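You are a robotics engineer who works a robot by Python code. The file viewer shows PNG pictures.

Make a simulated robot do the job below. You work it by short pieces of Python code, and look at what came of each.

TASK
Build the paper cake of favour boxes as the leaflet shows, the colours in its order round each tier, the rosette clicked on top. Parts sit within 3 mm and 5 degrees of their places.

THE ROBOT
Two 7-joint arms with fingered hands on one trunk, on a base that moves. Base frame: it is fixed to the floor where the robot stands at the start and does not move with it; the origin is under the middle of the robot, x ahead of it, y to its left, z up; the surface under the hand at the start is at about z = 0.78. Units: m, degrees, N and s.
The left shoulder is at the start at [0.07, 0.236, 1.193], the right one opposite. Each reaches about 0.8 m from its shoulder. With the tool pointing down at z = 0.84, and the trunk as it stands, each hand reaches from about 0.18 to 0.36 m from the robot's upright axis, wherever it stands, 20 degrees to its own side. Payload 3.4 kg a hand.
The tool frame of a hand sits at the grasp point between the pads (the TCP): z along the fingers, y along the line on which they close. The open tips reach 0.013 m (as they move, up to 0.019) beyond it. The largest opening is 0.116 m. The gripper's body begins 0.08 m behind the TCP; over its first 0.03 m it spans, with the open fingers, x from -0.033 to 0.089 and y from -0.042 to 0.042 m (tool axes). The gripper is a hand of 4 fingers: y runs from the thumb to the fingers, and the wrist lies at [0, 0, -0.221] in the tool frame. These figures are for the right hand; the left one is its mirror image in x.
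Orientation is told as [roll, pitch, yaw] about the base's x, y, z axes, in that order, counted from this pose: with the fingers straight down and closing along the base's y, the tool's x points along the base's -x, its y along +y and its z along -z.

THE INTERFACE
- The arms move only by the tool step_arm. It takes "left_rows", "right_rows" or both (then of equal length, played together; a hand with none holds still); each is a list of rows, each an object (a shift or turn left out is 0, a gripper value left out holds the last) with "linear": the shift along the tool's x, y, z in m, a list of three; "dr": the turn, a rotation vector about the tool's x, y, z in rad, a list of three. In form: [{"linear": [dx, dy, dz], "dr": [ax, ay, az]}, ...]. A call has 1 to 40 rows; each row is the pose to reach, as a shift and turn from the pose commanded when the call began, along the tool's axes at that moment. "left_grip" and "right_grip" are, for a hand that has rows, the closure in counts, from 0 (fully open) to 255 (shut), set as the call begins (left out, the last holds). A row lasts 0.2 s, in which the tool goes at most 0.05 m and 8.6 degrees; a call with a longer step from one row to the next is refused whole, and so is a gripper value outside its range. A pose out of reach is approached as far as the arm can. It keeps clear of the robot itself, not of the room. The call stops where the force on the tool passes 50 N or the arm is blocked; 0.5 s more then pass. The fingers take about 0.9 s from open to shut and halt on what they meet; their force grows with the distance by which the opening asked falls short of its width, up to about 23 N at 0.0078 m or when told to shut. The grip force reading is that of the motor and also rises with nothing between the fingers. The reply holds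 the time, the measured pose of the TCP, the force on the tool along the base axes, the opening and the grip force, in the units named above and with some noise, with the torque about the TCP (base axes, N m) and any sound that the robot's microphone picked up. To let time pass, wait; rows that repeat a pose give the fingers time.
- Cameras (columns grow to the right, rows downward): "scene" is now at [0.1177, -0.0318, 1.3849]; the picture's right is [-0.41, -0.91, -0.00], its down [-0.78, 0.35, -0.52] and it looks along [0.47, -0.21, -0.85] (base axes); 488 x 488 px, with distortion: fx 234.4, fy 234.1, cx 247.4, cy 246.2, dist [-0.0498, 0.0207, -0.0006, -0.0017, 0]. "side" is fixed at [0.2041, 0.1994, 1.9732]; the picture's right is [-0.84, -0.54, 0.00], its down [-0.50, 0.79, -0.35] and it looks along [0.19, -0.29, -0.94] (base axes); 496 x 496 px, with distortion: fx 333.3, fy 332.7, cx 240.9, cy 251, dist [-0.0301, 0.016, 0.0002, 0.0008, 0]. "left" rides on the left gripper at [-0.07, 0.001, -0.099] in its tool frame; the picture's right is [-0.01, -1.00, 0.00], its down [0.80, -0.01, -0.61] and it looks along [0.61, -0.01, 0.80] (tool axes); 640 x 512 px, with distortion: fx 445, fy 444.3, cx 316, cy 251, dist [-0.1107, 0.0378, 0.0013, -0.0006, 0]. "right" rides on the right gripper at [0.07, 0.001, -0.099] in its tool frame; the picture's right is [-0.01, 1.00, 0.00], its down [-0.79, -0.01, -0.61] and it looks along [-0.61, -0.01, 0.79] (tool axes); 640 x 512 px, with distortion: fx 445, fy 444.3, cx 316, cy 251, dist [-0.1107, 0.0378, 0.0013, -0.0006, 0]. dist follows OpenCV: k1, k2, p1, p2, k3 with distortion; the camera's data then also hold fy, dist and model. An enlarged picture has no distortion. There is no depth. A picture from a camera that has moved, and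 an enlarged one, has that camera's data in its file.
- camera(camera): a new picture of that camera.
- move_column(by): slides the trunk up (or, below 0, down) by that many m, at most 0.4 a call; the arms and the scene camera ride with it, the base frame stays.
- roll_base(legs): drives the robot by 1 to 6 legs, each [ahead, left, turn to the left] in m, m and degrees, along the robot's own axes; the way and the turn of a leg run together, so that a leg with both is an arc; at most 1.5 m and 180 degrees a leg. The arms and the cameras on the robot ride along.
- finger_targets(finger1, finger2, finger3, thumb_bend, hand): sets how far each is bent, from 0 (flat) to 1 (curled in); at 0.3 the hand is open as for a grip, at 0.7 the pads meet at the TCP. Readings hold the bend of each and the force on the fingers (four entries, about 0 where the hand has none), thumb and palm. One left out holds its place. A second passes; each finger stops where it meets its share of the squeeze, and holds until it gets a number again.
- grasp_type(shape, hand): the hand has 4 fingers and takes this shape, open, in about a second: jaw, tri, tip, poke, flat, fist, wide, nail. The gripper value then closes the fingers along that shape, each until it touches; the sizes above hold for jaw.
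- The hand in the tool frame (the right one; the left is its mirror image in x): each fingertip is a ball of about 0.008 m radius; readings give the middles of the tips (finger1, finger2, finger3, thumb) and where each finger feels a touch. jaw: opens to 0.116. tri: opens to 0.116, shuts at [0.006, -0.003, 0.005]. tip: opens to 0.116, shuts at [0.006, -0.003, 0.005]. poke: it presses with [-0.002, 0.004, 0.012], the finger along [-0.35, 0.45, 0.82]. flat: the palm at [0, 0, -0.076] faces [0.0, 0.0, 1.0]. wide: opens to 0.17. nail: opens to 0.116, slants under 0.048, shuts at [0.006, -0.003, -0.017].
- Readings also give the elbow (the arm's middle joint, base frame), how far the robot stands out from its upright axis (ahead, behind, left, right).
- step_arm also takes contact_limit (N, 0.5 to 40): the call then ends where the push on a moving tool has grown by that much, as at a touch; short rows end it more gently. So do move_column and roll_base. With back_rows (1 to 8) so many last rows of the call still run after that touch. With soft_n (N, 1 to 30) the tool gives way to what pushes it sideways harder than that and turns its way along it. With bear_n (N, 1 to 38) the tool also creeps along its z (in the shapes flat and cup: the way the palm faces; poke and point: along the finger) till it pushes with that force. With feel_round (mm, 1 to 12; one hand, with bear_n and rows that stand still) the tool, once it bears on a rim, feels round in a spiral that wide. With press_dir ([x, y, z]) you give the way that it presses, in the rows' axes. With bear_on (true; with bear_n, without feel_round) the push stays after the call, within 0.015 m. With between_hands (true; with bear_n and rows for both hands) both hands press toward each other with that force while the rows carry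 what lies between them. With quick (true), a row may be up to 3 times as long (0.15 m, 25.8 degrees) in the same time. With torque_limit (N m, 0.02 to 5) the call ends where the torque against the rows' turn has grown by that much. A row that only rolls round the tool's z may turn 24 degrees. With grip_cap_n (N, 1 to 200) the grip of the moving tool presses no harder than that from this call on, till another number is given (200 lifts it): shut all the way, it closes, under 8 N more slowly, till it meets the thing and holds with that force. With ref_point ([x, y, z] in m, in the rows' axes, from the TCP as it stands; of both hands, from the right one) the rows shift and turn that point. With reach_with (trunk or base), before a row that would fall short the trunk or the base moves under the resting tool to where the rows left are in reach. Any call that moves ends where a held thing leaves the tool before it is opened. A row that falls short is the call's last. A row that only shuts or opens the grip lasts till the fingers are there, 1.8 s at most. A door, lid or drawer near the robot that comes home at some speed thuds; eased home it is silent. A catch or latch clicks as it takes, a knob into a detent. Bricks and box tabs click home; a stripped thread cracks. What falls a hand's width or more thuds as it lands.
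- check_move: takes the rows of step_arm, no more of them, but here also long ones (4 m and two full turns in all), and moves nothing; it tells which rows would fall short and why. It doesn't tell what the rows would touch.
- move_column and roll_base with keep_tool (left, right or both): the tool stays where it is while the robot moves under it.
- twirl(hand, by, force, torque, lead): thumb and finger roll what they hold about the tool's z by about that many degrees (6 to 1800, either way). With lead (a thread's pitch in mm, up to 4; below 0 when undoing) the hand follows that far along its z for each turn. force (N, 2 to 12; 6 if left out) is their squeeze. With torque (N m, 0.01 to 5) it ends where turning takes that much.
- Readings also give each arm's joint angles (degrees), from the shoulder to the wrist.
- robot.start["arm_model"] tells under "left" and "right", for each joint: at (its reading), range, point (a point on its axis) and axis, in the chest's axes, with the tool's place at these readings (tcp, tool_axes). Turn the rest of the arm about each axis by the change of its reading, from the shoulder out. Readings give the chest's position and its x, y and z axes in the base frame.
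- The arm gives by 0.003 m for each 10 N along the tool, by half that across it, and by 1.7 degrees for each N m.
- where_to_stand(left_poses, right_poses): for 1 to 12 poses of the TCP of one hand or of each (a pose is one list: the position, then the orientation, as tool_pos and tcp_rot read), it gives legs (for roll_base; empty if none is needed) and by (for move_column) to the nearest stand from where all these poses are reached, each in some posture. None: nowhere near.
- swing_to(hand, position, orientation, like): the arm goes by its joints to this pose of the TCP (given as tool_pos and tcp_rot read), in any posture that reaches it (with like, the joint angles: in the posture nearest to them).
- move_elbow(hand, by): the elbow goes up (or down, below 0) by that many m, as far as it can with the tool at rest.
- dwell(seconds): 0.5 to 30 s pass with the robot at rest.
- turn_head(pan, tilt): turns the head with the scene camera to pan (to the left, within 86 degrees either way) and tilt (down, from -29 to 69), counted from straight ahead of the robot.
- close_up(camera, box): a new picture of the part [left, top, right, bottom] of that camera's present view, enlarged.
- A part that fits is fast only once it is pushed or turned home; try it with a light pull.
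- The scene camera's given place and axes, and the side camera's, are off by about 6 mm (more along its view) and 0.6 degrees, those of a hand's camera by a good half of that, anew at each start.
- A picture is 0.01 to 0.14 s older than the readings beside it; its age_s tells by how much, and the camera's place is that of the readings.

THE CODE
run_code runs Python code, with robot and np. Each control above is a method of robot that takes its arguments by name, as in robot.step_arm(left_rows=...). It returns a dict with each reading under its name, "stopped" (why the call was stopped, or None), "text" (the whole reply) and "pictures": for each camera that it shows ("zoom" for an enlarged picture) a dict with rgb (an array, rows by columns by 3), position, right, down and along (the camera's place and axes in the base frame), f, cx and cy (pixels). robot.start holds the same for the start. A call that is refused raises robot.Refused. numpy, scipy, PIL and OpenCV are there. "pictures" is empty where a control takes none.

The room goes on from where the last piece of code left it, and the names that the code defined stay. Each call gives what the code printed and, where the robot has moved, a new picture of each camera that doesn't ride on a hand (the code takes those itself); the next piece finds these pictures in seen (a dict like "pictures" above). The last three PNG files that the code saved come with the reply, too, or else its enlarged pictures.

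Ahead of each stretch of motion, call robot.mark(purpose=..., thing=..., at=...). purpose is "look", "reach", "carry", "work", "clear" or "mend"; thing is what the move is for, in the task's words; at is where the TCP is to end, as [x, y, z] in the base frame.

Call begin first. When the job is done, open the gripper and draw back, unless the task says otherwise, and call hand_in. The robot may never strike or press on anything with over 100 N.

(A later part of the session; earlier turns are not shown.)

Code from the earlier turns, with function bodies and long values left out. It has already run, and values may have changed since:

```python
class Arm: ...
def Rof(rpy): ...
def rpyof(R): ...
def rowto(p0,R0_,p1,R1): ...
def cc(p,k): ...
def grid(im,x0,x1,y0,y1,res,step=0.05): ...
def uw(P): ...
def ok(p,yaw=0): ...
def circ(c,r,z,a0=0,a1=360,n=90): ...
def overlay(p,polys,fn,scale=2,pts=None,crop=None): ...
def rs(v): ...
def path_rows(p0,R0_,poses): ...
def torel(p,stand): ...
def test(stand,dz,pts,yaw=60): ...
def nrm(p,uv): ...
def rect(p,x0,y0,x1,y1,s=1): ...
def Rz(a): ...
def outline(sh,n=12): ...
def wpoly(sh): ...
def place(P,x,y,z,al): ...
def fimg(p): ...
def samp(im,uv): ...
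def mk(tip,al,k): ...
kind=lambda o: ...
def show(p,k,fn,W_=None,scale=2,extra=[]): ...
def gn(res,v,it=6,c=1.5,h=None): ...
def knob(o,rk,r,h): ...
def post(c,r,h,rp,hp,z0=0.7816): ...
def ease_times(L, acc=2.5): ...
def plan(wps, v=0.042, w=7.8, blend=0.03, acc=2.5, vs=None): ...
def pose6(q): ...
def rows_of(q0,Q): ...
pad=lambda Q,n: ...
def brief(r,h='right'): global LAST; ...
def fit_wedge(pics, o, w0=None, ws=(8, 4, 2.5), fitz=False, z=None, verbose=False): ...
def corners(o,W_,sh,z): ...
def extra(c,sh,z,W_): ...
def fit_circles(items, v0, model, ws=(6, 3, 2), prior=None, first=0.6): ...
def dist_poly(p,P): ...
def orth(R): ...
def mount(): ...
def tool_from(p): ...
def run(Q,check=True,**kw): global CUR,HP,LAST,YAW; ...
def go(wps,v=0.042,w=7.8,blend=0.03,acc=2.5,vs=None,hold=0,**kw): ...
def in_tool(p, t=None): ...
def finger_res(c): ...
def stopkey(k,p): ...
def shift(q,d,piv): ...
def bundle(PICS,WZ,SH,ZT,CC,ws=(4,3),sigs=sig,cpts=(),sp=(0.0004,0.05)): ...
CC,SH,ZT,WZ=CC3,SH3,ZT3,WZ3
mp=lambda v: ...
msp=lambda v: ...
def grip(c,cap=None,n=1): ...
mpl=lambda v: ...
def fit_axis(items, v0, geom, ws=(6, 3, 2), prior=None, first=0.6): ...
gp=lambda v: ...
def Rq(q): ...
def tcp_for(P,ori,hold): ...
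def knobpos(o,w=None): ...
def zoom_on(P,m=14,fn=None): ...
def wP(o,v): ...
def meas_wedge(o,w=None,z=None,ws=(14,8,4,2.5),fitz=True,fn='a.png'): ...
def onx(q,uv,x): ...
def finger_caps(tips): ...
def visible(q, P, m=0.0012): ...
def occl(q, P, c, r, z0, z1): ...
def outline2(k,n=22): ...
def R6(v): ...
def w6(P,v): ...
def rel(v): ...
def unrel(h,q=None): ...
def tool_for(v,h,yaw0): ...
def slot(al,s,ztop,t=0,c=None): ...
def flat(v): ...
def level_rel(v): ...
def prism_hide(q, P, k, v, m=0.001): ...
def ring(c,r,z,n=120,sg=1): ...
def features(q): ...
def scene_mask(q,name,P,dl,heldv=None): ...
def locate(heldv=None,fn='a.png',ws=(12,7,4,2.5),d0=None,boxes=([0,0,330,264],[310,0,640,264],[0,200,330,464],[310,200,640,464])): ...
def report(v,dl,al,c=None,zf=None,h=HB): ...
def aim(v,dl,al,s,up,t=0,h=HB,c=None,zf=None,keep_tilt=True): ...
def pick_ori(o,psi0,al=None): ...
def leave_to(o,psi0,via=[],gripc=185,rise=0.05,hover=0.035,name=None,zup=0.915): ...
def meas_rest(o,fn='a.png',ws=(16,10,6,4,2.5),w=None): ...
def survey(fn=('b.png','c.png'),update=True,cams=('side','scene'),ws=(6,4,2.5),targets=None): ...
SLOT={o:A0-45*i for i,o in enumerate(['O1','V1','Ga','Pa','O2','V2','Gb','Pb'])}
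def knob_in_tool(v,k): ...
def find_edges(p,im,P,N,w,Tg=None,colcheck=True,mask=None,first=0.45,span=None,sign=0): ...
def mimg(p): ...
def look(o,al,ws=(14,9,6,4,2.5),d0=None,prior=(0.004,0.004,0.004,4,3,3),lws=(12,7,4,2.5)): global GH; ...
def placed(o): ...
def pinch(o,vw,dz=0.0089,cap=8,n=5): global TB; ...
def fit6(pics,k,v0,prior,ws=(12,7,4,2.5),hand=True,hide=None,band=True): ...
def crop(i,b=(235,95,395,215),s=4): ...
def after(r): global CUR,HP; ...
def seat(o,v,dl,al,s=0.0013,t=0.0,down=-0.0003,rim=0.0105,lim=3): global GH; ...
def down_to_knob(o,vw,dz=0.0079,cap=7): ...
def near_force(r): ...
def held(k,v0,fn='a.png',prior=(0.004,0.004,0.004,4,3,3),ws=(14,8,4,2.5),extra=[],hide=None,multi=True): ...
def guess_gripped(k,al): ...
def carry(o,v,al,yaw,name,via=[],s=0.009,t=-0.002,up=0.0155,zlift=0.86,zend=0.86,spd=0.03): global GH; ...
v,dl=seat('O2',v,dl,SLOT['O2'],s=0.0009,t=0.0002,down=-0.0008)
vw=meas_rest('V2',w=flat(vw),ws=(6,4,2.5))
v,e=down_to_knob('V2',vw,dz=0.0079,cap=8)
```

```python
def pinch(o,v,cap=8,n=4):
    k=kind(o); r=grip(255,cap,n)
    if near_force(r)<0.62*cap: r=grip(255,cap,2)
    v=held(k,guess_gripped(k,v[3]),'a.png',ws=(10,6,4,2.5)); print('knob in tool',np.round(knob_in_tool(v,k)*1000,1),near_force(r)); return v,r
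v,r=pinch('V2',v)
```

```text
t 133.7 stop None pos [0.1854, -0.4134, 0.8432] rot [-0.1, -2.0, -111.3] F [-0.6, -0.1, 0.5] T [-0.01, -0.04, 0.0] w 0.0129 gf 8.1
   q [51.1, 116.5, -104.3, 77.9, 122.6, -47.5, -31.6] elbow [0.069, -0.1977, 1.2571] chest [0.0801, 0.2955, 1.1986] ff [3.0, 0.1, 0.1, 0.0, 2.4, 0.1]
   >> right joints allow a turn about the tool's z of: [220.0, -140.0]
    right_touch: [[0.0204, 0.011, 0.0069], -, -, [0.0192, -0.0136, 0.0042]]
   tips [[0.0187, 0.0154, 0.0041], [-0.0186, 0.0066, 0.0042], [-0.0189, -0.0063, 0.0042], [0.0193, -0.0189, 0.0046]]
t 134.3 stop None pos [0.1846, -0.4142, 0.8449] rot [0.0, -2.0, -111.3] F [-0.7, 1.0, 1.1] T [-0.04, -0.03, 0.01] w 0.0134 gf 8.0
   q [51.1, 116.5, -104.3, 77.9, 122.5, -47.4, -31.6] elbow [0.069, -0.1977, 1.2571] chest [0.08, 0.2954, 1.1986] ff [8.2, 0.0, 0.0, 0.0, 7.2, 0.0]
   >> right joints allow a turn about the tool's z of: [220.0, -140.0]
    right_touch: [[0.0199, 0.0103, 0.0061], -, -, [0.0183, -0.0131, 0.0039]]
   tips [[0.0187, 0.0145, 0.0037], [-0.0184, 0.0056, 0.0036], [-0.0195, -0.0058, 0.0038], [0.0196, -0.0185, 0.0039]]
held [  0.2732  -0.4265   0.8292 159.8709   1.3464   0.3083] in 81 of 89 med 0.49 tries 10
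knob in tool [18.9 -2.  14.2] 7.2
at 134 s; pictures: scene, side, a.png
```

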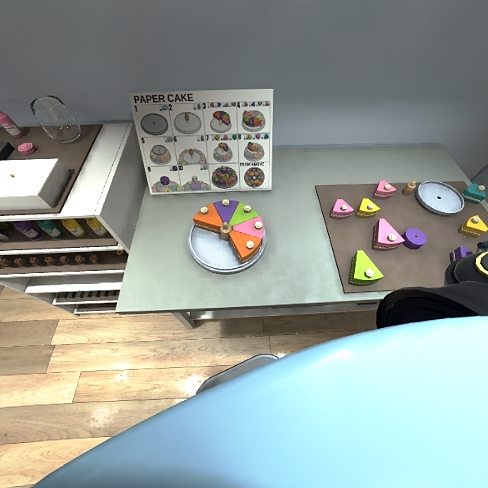

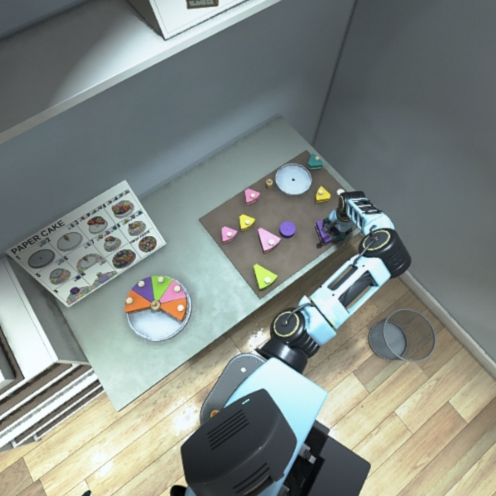

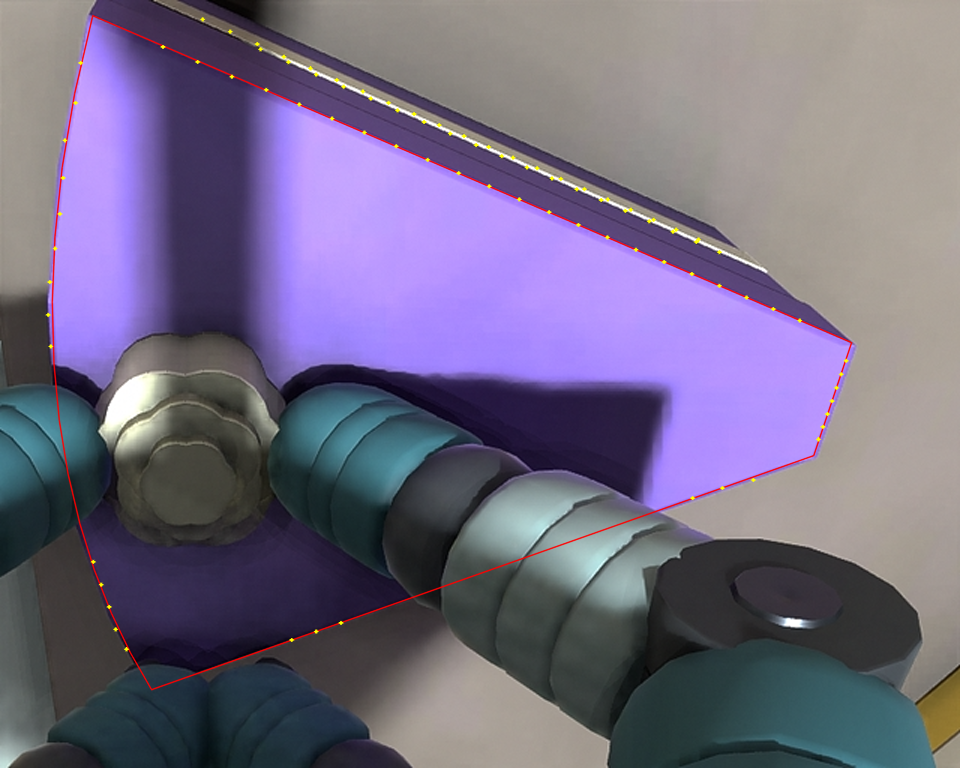

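```python
g=guess_gripped('B',159.1)
q=zoom_on(w6(wpoly(SH['B']),g),m=26)
for band in (False,True):
    f=fit6([q],'B',g,(0.003,0.003,0.002,2,0.1,0.1),ws=(8,5,3,2.5),band=band); print(f[0],f[1:4],np.round(knob_in_tool(f[0],'B')*1000,1))
    if not band: v=f[0]; overlay(q,[w6(wpoly(SH['B']),v)],'a.png',scale=1.5,pts=np.vstack([m[1] for m in f[4]]))
```

```text
[  0.2732  -0.4263   0.83   159.7684  -0.0225   0.0284] (45, 50, 0.19300460716013165) [19.2 -2.  13. ]
[  0.2732  -0.4264   0.83   159.7336   0.0254   0.0153] (89, 93, 0.20433605032794597) [19.2 -2.  12.9]
at 134 s; pictures: a.png
```

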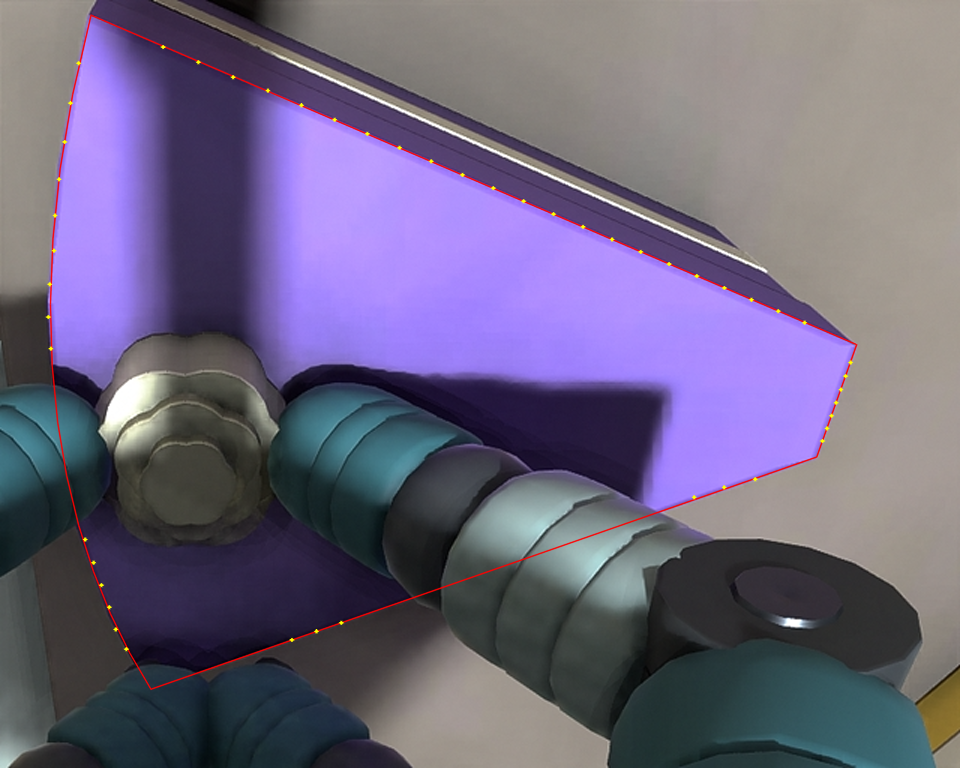

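```python
def pinch(o,v,cap=8,n=4):
    k=kind(o); r=grip(255,cap,n)
    if near_force(r)<0.62*cap: r=grip(255,cap,2)
    v=held(k,guess_gripped(k,v[3]),'a.png',ws=(10,6,4,2.5),prior=(0.003,0.003,0.002,2,0.12,0.12)); print('knob in tool',np.round(knob_in_tool(v,k)*1000,1),near_force(r)); return v,r
v=f[0]
v,dl=carry('V2',v,SLOT['V2'],-111,'large purple wedge',via=[[0.385,-0.11,0.925,-111.2,0,-2]],zlift=0.866,zend=0.872,up=0.018,t=-0.003,spd=0.028)
```

```text
t 142.5 stop None pos [0.4828, 0.1866, 0.8699] rot [-0.3, -2.3, -111.3] F [0.5, 0.2, 0.2] T [-0.05, 0.01, 0.0] w 0.0133 gf 7.8
   q [58.0, 36.6, -74.5, 110.5, 64.9, -96.4, 90.8] elbow [0.3536, -0.0815, 1.0814] chest [0.0822, 0.2957, 1.1974] ff [7.1, 0.0, 0.0, 0.0, 7.0, 0.1]
   >> right joints allow a turn about the tool's z of: [90.0, -270.0]
    right_touch: [[0.0192, 0.0075, 0.0036], -, -, [0.018, -0.0138, 0.004]]
   rows 35 err mm [-1.6  0.3 -0.9] deg [ 0.58 -0.24 -0.25]
held [  0.5721   0.1766   0.8532 162.3401  -0.1445  -0.9917] in 87 of 95 med 0.13 tries 1
   turned in the pinch [-0.36 -0.75  2.67] knob [19.2 -2.4 13.3]
map->hand mm [ 1.5   0.49 -0.12] deg [-0.07  0.01  0.03] sd [0.13 0.29 0.29] {'post top': [17, 27], 'post foot': [9, 11], 'G2': [9, 9], 'P2': [15, 15], 'O2': [8, 8]}
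apex radial 11.3 tang -6.7 up 14.7 mm; turn 3.24 deg; tilt [-0.14 -0.99]
at 142 s; pictures: scene, side, b.png, a.png
```

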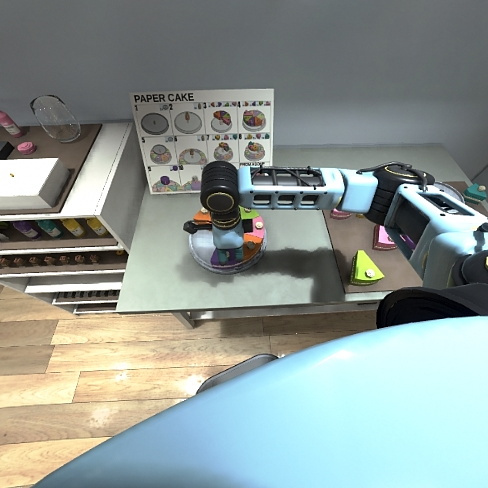

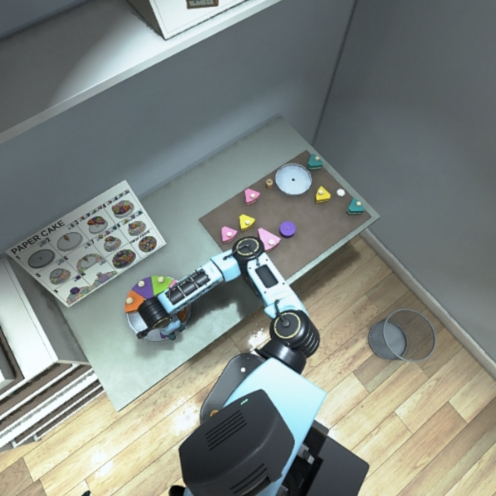

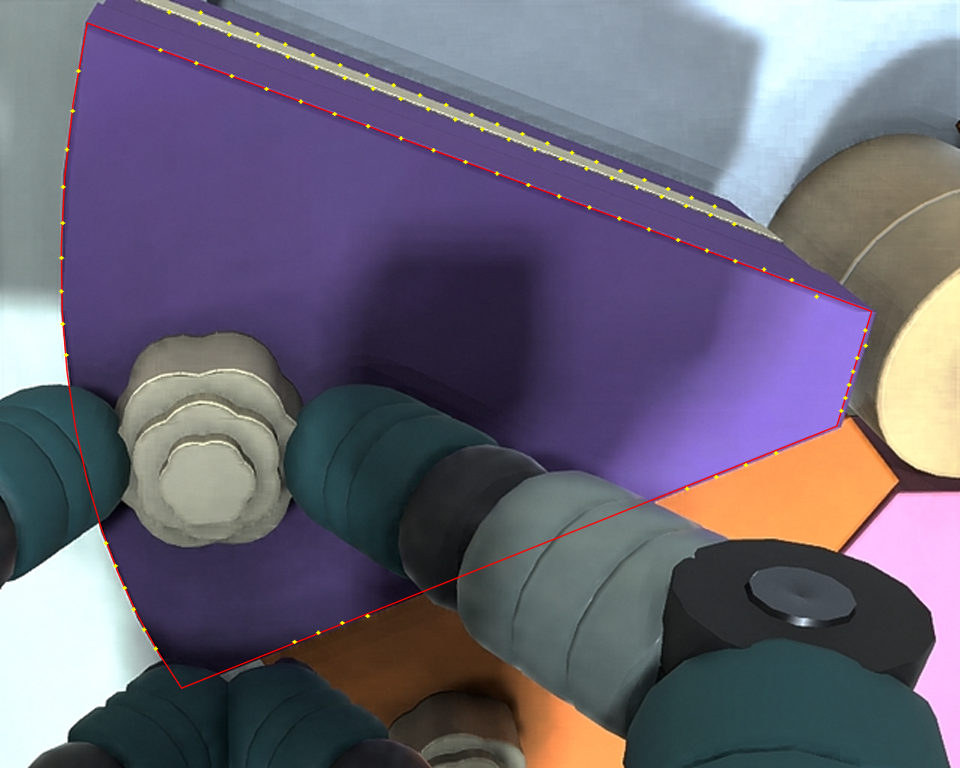

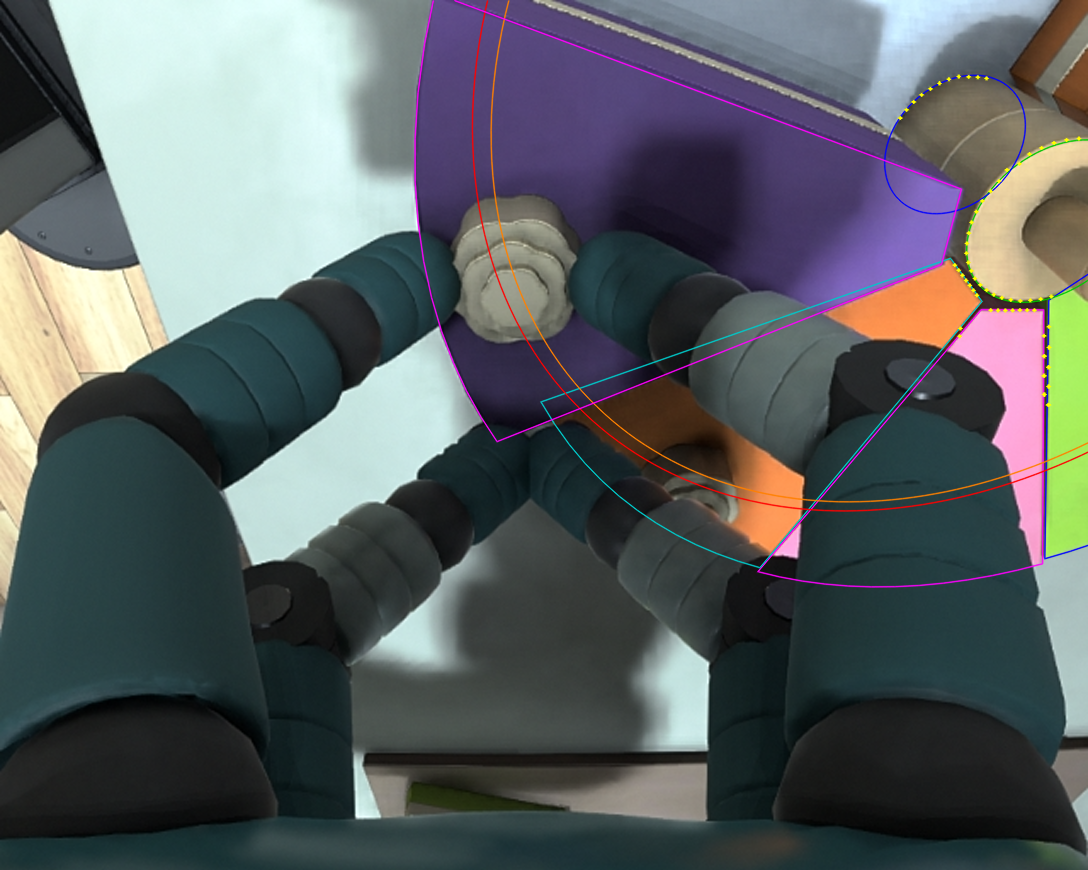

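```python
v,dl=seat('V2',v,dl,SLOT['V2']-0.1,s=0.0009,t=0.0006,down=-0.0008)
```

```text
t 144.5 stop None pos [0.4908, 0.1805, 0.8535] rot [0.8, -2.1, -115.1] F [0.4, -0.1, -0.4] T [-0.01, 0.05, -0.01] w 0.0133 gf 8.2
   q [56.5, 36.8, -75.1, 108.6, 62.4, -94.5, 92.6] elbow [0.3495, -0.0855, 1.0739] chest [0.0822, 0.2957, 1.1975] ff [7.0, 0.0, 0.0, 0.1, 7.0, 0.1]
   >> right joints allow a turn about the tool's z of: [90.0, -270.0]
    right_touch: [[0.0193, 0.0076, 0.0043], -, -, [0.0174, -0.0132, 0.0038]]
   rows 8 err mm [-1.4  0.2  1.3] deg [-0.19 -0.11  0.21]
held [  0.5782   0.1666   0.8397 159.1841  -0.3068   0.0538] in 94 of 95 med 0.13 tries 1
   turned in the pinch [-0.09  0.15  0.38] knob [19.3 -2.3 12.8]
map->hand mm [0.42 1.29 0.36] deg [-0.05  0.03  0.03] sd [0.07 0.16 0.12] {'rim out': [6, 7], 'post top': [16, 25], 'post foot': [11, 11], 'G2': [12, 12], 'P2': [20, 20], 'O2': [10, 10]}
apex radial 0.8 tang 0.8 up 0.7 mm; turn 0.18 deg; tilt [-0.31  0.05]
at 144 s; pictures: scene, side, b.png, a.png
```

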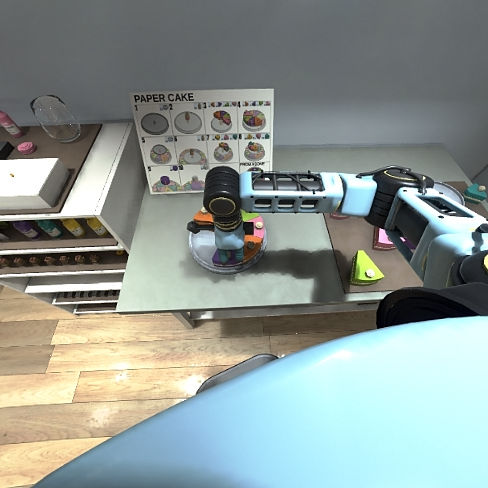

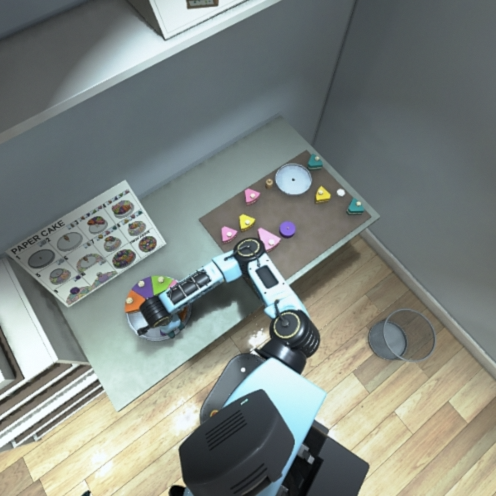

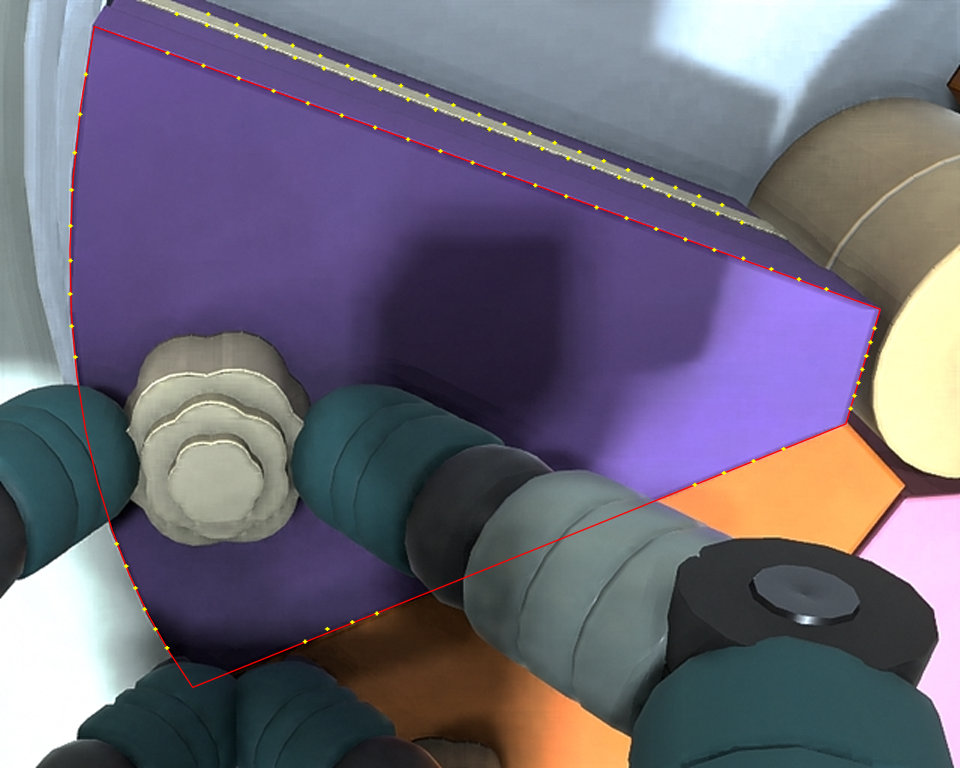

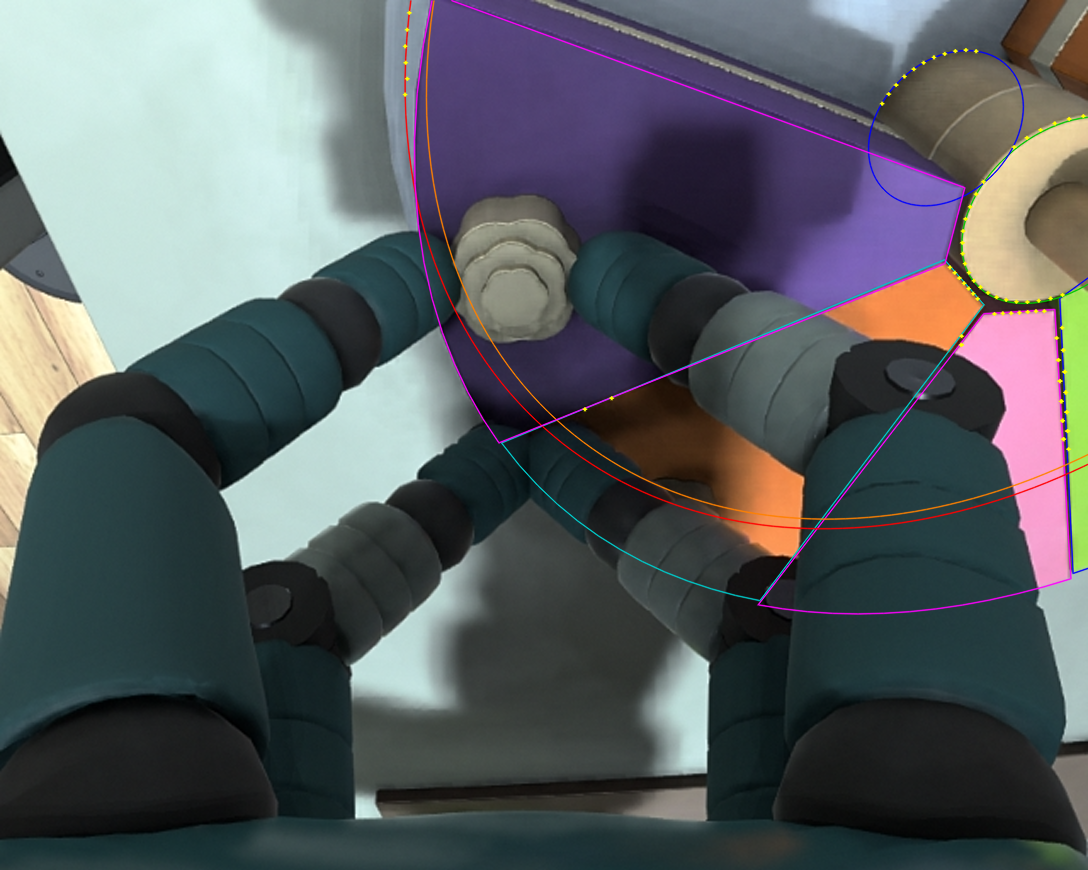

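```python
placed('V2')
r=leave_to('G1',-111,name='large green wedge')
vw=meas_rest('G1')
_=survey(fn=('b.png',None))
```

```text
t 149.6 stop None pos [0.2927, -0.1344, 0.8698] rot [0.3, -2.0, -111.5] F [0.8, 0.1, 0.9] T [-0.04, 0.01, 0.02] w 0.0319 gf 0.1
   q [45.7, 121.6, -84.2, 138.9, 76.9, -53.1, 45.0] elbow [0.0683, -0.189, 1.2839] chest [0.0798, 0.2936, 1.1974] ff [0.0, 0.0, 0.0, 0.0, 0.0, 0.1]
   >> right joints allow a turn about the tool's z of: [130.0, -220.0]
   rows 16 err mm [-0.1  0.8 -1.2] deg [-0.3   0.25  0.07]
held [  0.3832  -0.1492   0.8301 159.0112  -0.0895   0.0445] in 82 of 83 med 0.21 tries 1
   from map mm [ 0.6  0.3 -0. ] deg 0.18
side plate shift mm [-0.33  0.14] in 104 of 153
   O1 radial 1.2 tang 0.8 (knob 0.0) turn -0.49 in 106 of 106
   V1 radial 1.8 tang 0.2 (knob 0.3) turn 0.10 in 63 of 68
   G2 radial 0.0 tang 0.2 (knob 0.1) turn -0.07 in 63 of 63
   P2 radial 2.2 tang -0.0 (knob 0.2) turn 0.14 in 73 of 73
   O2 radial 0.6 tang -0.2 (knob 0.7) turn 0.61 in 115 of 115
   V2 radial 0.3 tang 0.5 (knob 1.0) turn 0.30 in 99 of 117
scene plate shift mm [0.25 0.48] in 150 of 161
   O1 radial 1.1 tang 0.7 (knob 0.0) turn -0.48 in 102 of 102
   V1 radial 1.8 tang 0.0 (knob 0.1) turn 0.07 in 56 of 59
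   G2 radial 0.2 tang 0.1 (knob -0.1) turn -0.14 in 59 of 59
   P2 radial 2.3 tang -0.1 (knob 0.2) turn 0.18 in 72 of 73
   O2 radial 0.8 tang -0.1 (knob 0.8) turn 0.63 in 117 of 117
   V2 radial 0.4 tang 0.5 (knob 0.5) turn -0.04 in 111 of 117
at 150 s; pictures: scene, side, a.png, b.png
```

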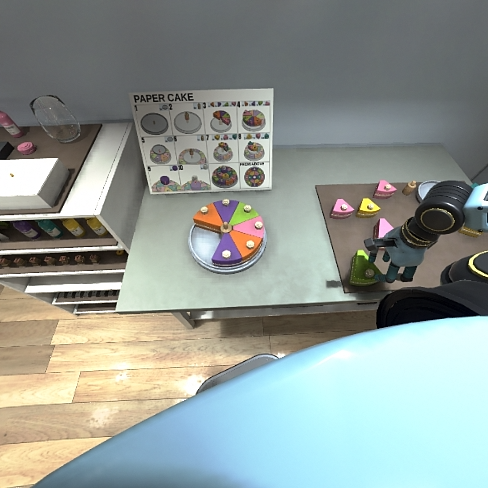

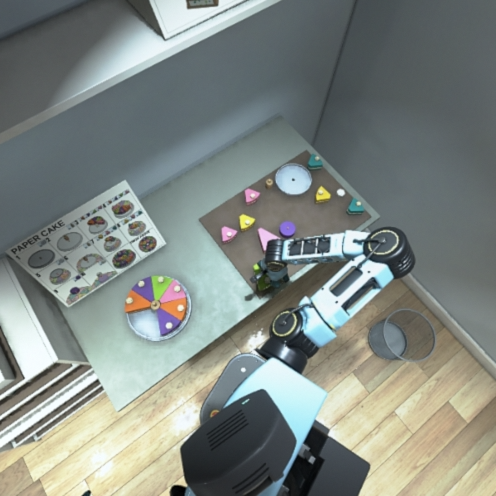

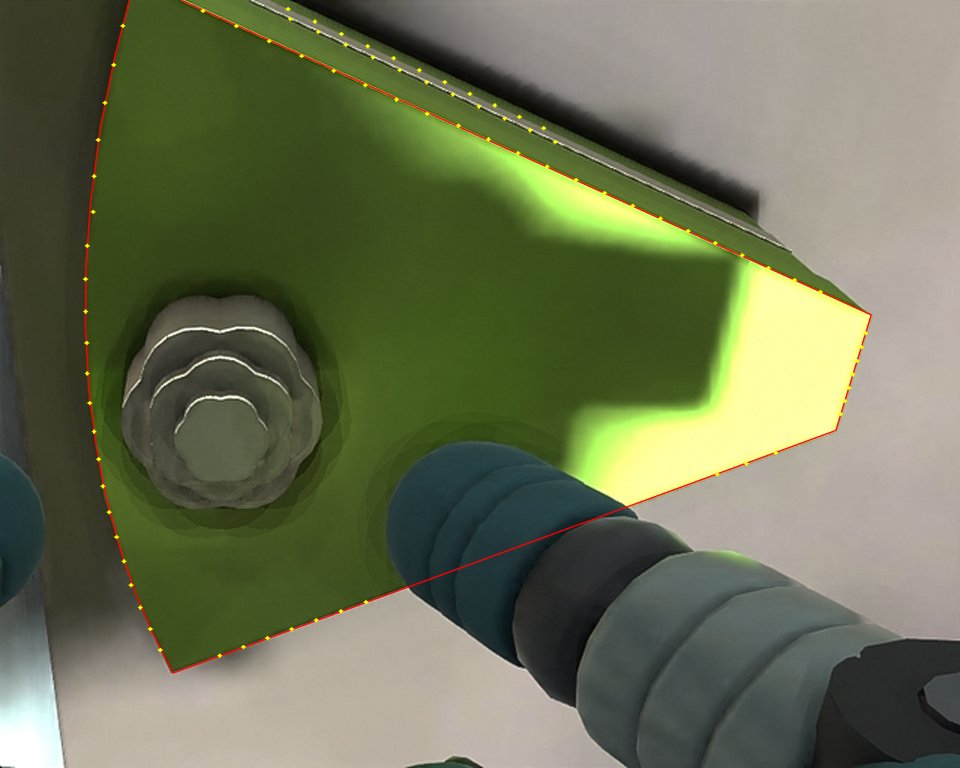

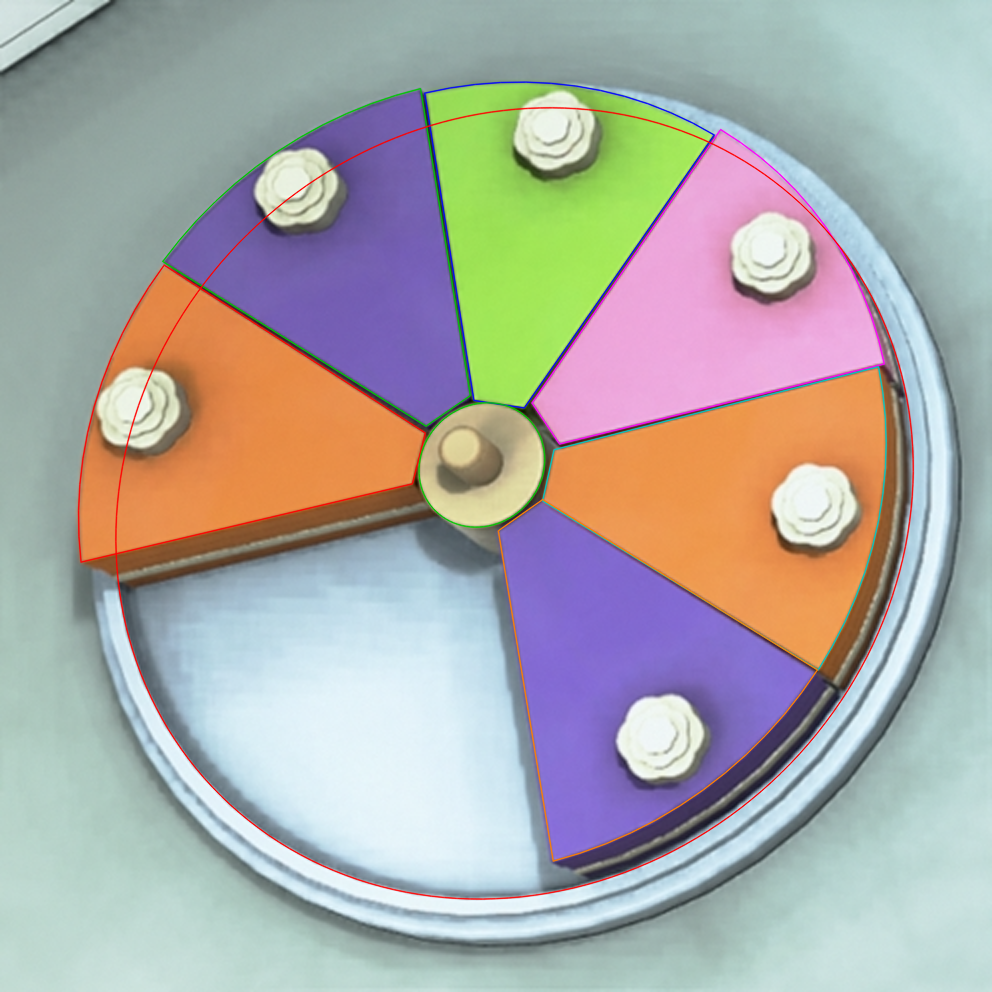

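```python
v,e=down_to_knob('G1',vw,dz=0.0078,cap=8)
if abs(e[0])<0.0008 and abs(e[1])<0.002 and e[2]<0.0088: v,r=pinch('G1',v)
```

```text
t 151.0 stop None pos [0.295, -0.1334, 0.845] rot [0.2, -2.1, -111.0] F [-0.3, -0.9, -0.2] T [0.0, 0.02, 0.02] w 0.0319 gf 0.1
   q [43.8, 117.2, -86.9, 136.0, 72.1, -50.3, 47.6] elbow [0.0826, -0.1985, 1.2699] chest [0.0799, 0.2936, 1.1974] ff [0.0, 0.1, 0.0, 0.0, 0.0, 0.1]
   >> right joints allow a turn about the tool's z of: [130.0, -220.0]
   rows 5 err mm [ 0.6 -0.3  1.5] deg [-0.08  0.2   0.06]
held [  0.3834  -0.1495   0.8313 158.8749  -0.1114   0.0318] in 95 of 97 med 0.15 tries 1
   tips from knob foot mm (across, along, up) [0.  0.4 8. ]
t 152.8 stop None pos [0.2948, -0.1333, 0.8451] rot [0.2, -2.1, -111.0] F [0.5, -0.5, -1.3] T [0.0, -0.04, 0.01] w 0.0114 gf 8.3
   q [43.8, 117.2, -87.0, 136.0, 72.1, -50.2, 47.6] elbow [0.0826, -0.1985, 1.2699] chest [0.0798, 0.2936, 1.1974] ff [3.5, 0.0, 0.0, 0.0, 2.9, 0.0]
   >> right joints allow a turn about the tool's z of: [130.0, -220.0]
    right_touch: [[0.0207, 0.0126, 0.0061], -, -, [0.0184, -0.0101, 0.0046]]
   tips [[0.0187, 0.0177, 0.0041], [-0.019, 0.0053, 0.0033], [-0.019, -0.0068, 0.0036], [0.0188, -0.0161, 0.0047]]
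t 153.4 stop None pos [0.2948, -0.1334, 0.845] rot [0.2, -2.1, -111.0] F [0.2, 0.3, -0.5] T [-0.01, 0.01, -0.02] w 0.0115 gf 8.2
   q [43.8, 117.2, -87.0, 136.0, 72.1, -50.2, 47.6] elbow [0.0826, -0.1985, 1.2699] chest [0.0798, 0.2936, 1.1974] ff [7.4, 0.0, 0.1, 0.1, 7.1, 0.1]
   >> right joints allow a turn about the tool's z of: [130.0, -220.0]
    right_touch: [[0.019, 0.0117, 0.0049], -, -, [0.0191, -0.0089, 0.0034]]
   tips [[0.0187, 0.0177, 0.0041], [-0.019, 0.0053, 0.0033], [-0.019, -0.0068, 0.0036], [0.0187, -0.0153, 0.004]]
held [  0.3855  -0.1493   0.8314 159.6128   0.3543  -0.2114] in 87 of 87 med 0.24 tries 1
knob in tool [19.3  1.4 12.5] 7.1
at 153 s; pictures: scene, side, a.png
```

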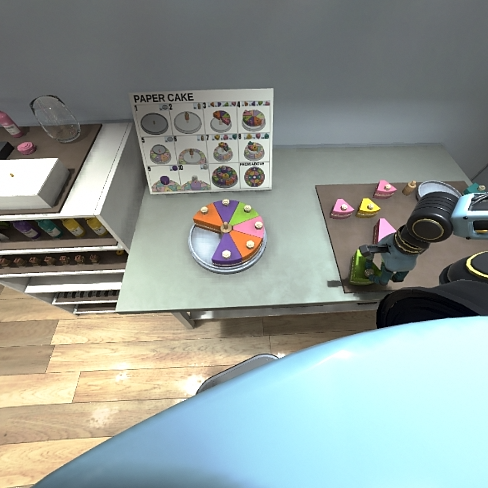

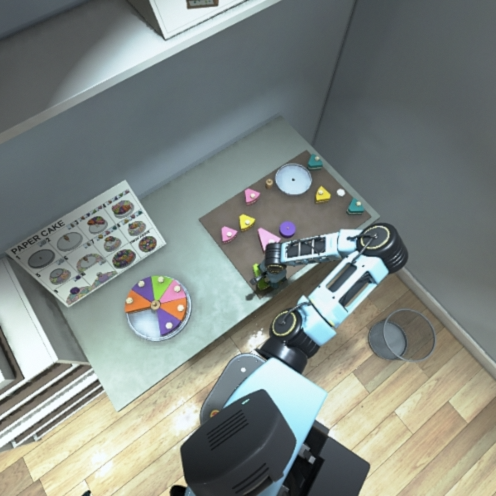

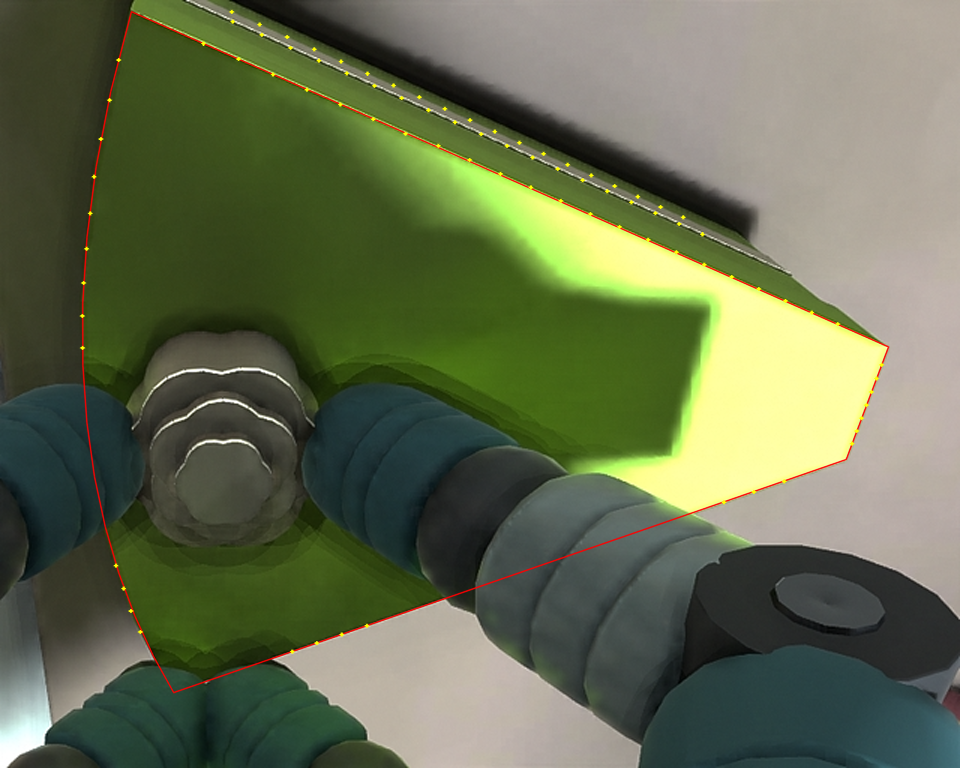

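```python
v,dl=carry('G1',v,SLOT['G1'],-156,'large green wedge',via=[[0.40,-0.03,0.928,-124,0,-2]],zlift=0.866,zend=0.875,up=0.018,t=-0.003,spd=0.028)
```

```text
t 159.9 stop None pos [0.5233, 0.2512, 0.8671] rot [0.1, -2.2, -156.1] F [-0.3, 0.3, -0.6] T [0.0, 0.03, 0.0] w 0.0105 gf 7.6
   q [60.8, 21.1, -74.3, 92.5, 64.4, -96.6, 132.6] elbow [0.3853, -0.0144, 1.075] chest [0.0827, 0.2961, 1.1981] ff [6.9, 0.1, 0.1, 0.0, 7.0, 0.1]
   >> right joints allow a turn about the tool's z of: [50.0, -310.0]
    right_touch: [[0.0187, 0.0114, 0.0043], -, -, [0.0189, -0.0098, 0.0031]]
   rows 27 err mm [ 0.2  0.7 -2.9] deg [ 0.51 -0.17 -0.18]
held [  0.5825   0.1775   0.853  116.2394   0.4526  -0.0213] in 88 of 91 med 0.07 tries 1
   turned in the pinch [0.28 0.16 1.63] knob [19.7  1.1 12.7]
map->hand mm [ 2.76 -0.42 -1.43] deg [ 0.02 -0.01  0.03] sd [0.14 0.28 0.33] {'post top': [20, 22], 'post foot': [5, 5], 'O1': [3, 6], 'P2': [7, 8], 'O2': [8, 9], 'V2': [1, 5]}
apex radial 10.7 tang -5.8 up 15.8 mm; turn 2.14 deg; tilt [ 0.45 -0.02]
at 160 s; pictures: scene, side, b.png, a.png
```

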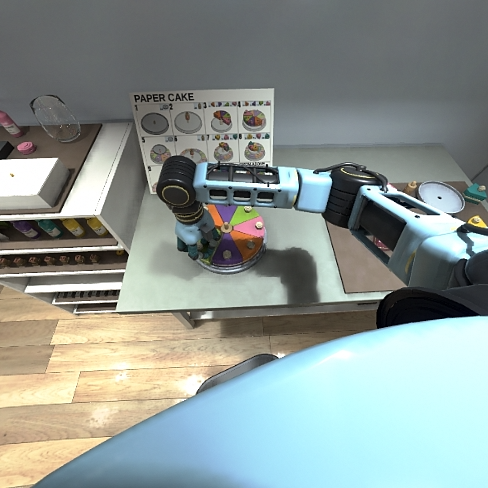

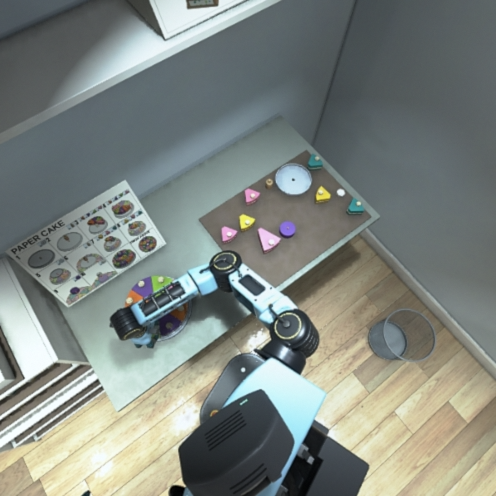

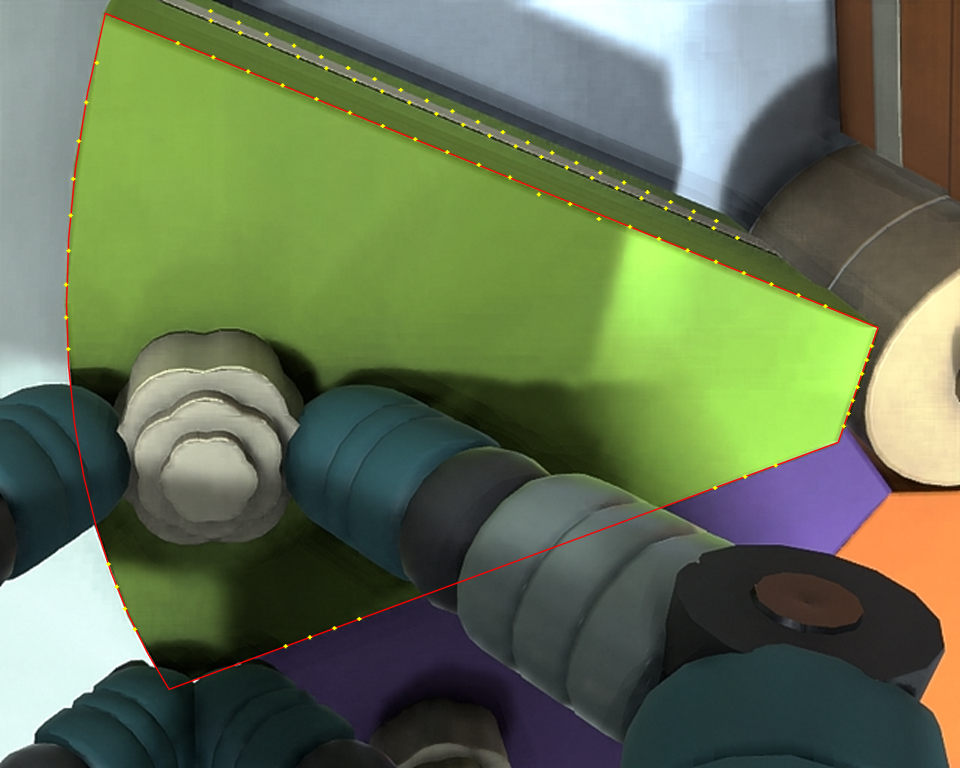

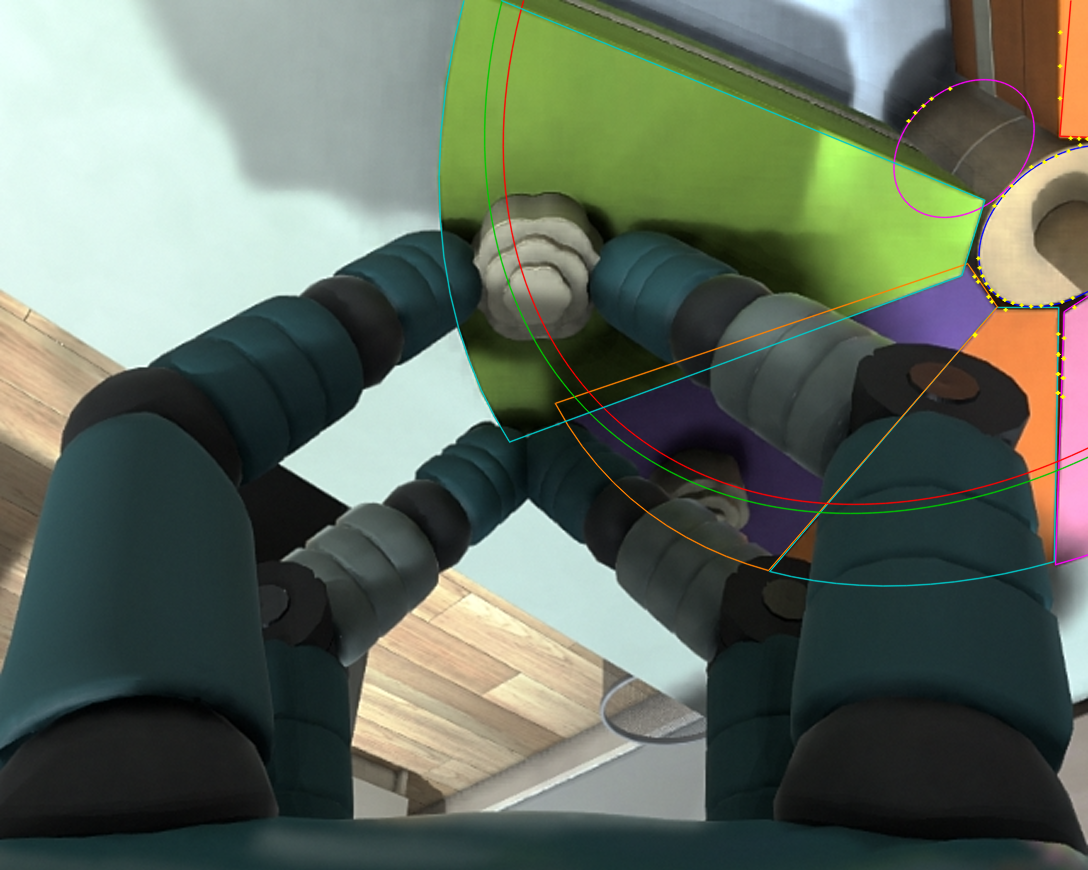

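```python
v,dl=seat('G1',v,dl,SLOT['G1']-0.1,s=0.0011,t=0.0006,down=-0.001)
```

```text
t 162.3 stop stopped in row 8 (right hand): the force on the tool changed by as much as was asked; the commanded pose now lies on the row's line, as far along as the tool got pos [0.5257, 0.2412, 0.8513] rot [0.2, -1.8, -158.5] F [0.1, 0.9, -0.5] T [0.03, 0.04, 0.0] w 0.0105 gf 7.9
   q [60.1, 22.8, -75.6, 92.7, 63.8, -94.1, 134.1] elbow [0.3821, -0.022, 1.0758] chest [0.0821, 0.2975, 1.1975] ff [6.9, 0.0, 0.0, 0.0, 7.1, 0.1]
   >> right joints allow a turn about the tool's z of: [40.0, -310.0]
   >> stopped in row 8 (right hand): the force on the tool changed by as much as was asked; the commanded pose now lies on the row's line, as far along as the tool got
    right_touch: [[0.0204, 0.0127, 0.0038], -, -, [0.0191, -0.0099, 0.0039]]
   rows 8 err mm [0.6 0.7 1.9] deg [-0.13  0.07  0.  ]
held [  0.5818   0.167    0.8382 114.4073  -0.098    0.0193] in 93 of 93 med 0.08 tries 1
   turned in the pinch [-0.1  -0.05  0.54] knob [19.8  1.1 12.6]
map->hand mm [ 3.15  0.54 -0.74] deg [0.09 0.07 0.09] sd [0.1  0.11 0.11] {'rim out': [7, 8], 'post top': [24, 26], 'post foot': [4, 5], 'O1': [3, 3], 'P2': [11, 11], 'O2': [10, 12], 'V2': [4, 11]}
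apex radial 0.7 tang -0.2 up 0.4 mm; turn 0.41 deg; tilt [-0.1   0.02]
at 162 s; pictures: scene, side, b.png, a.png
```

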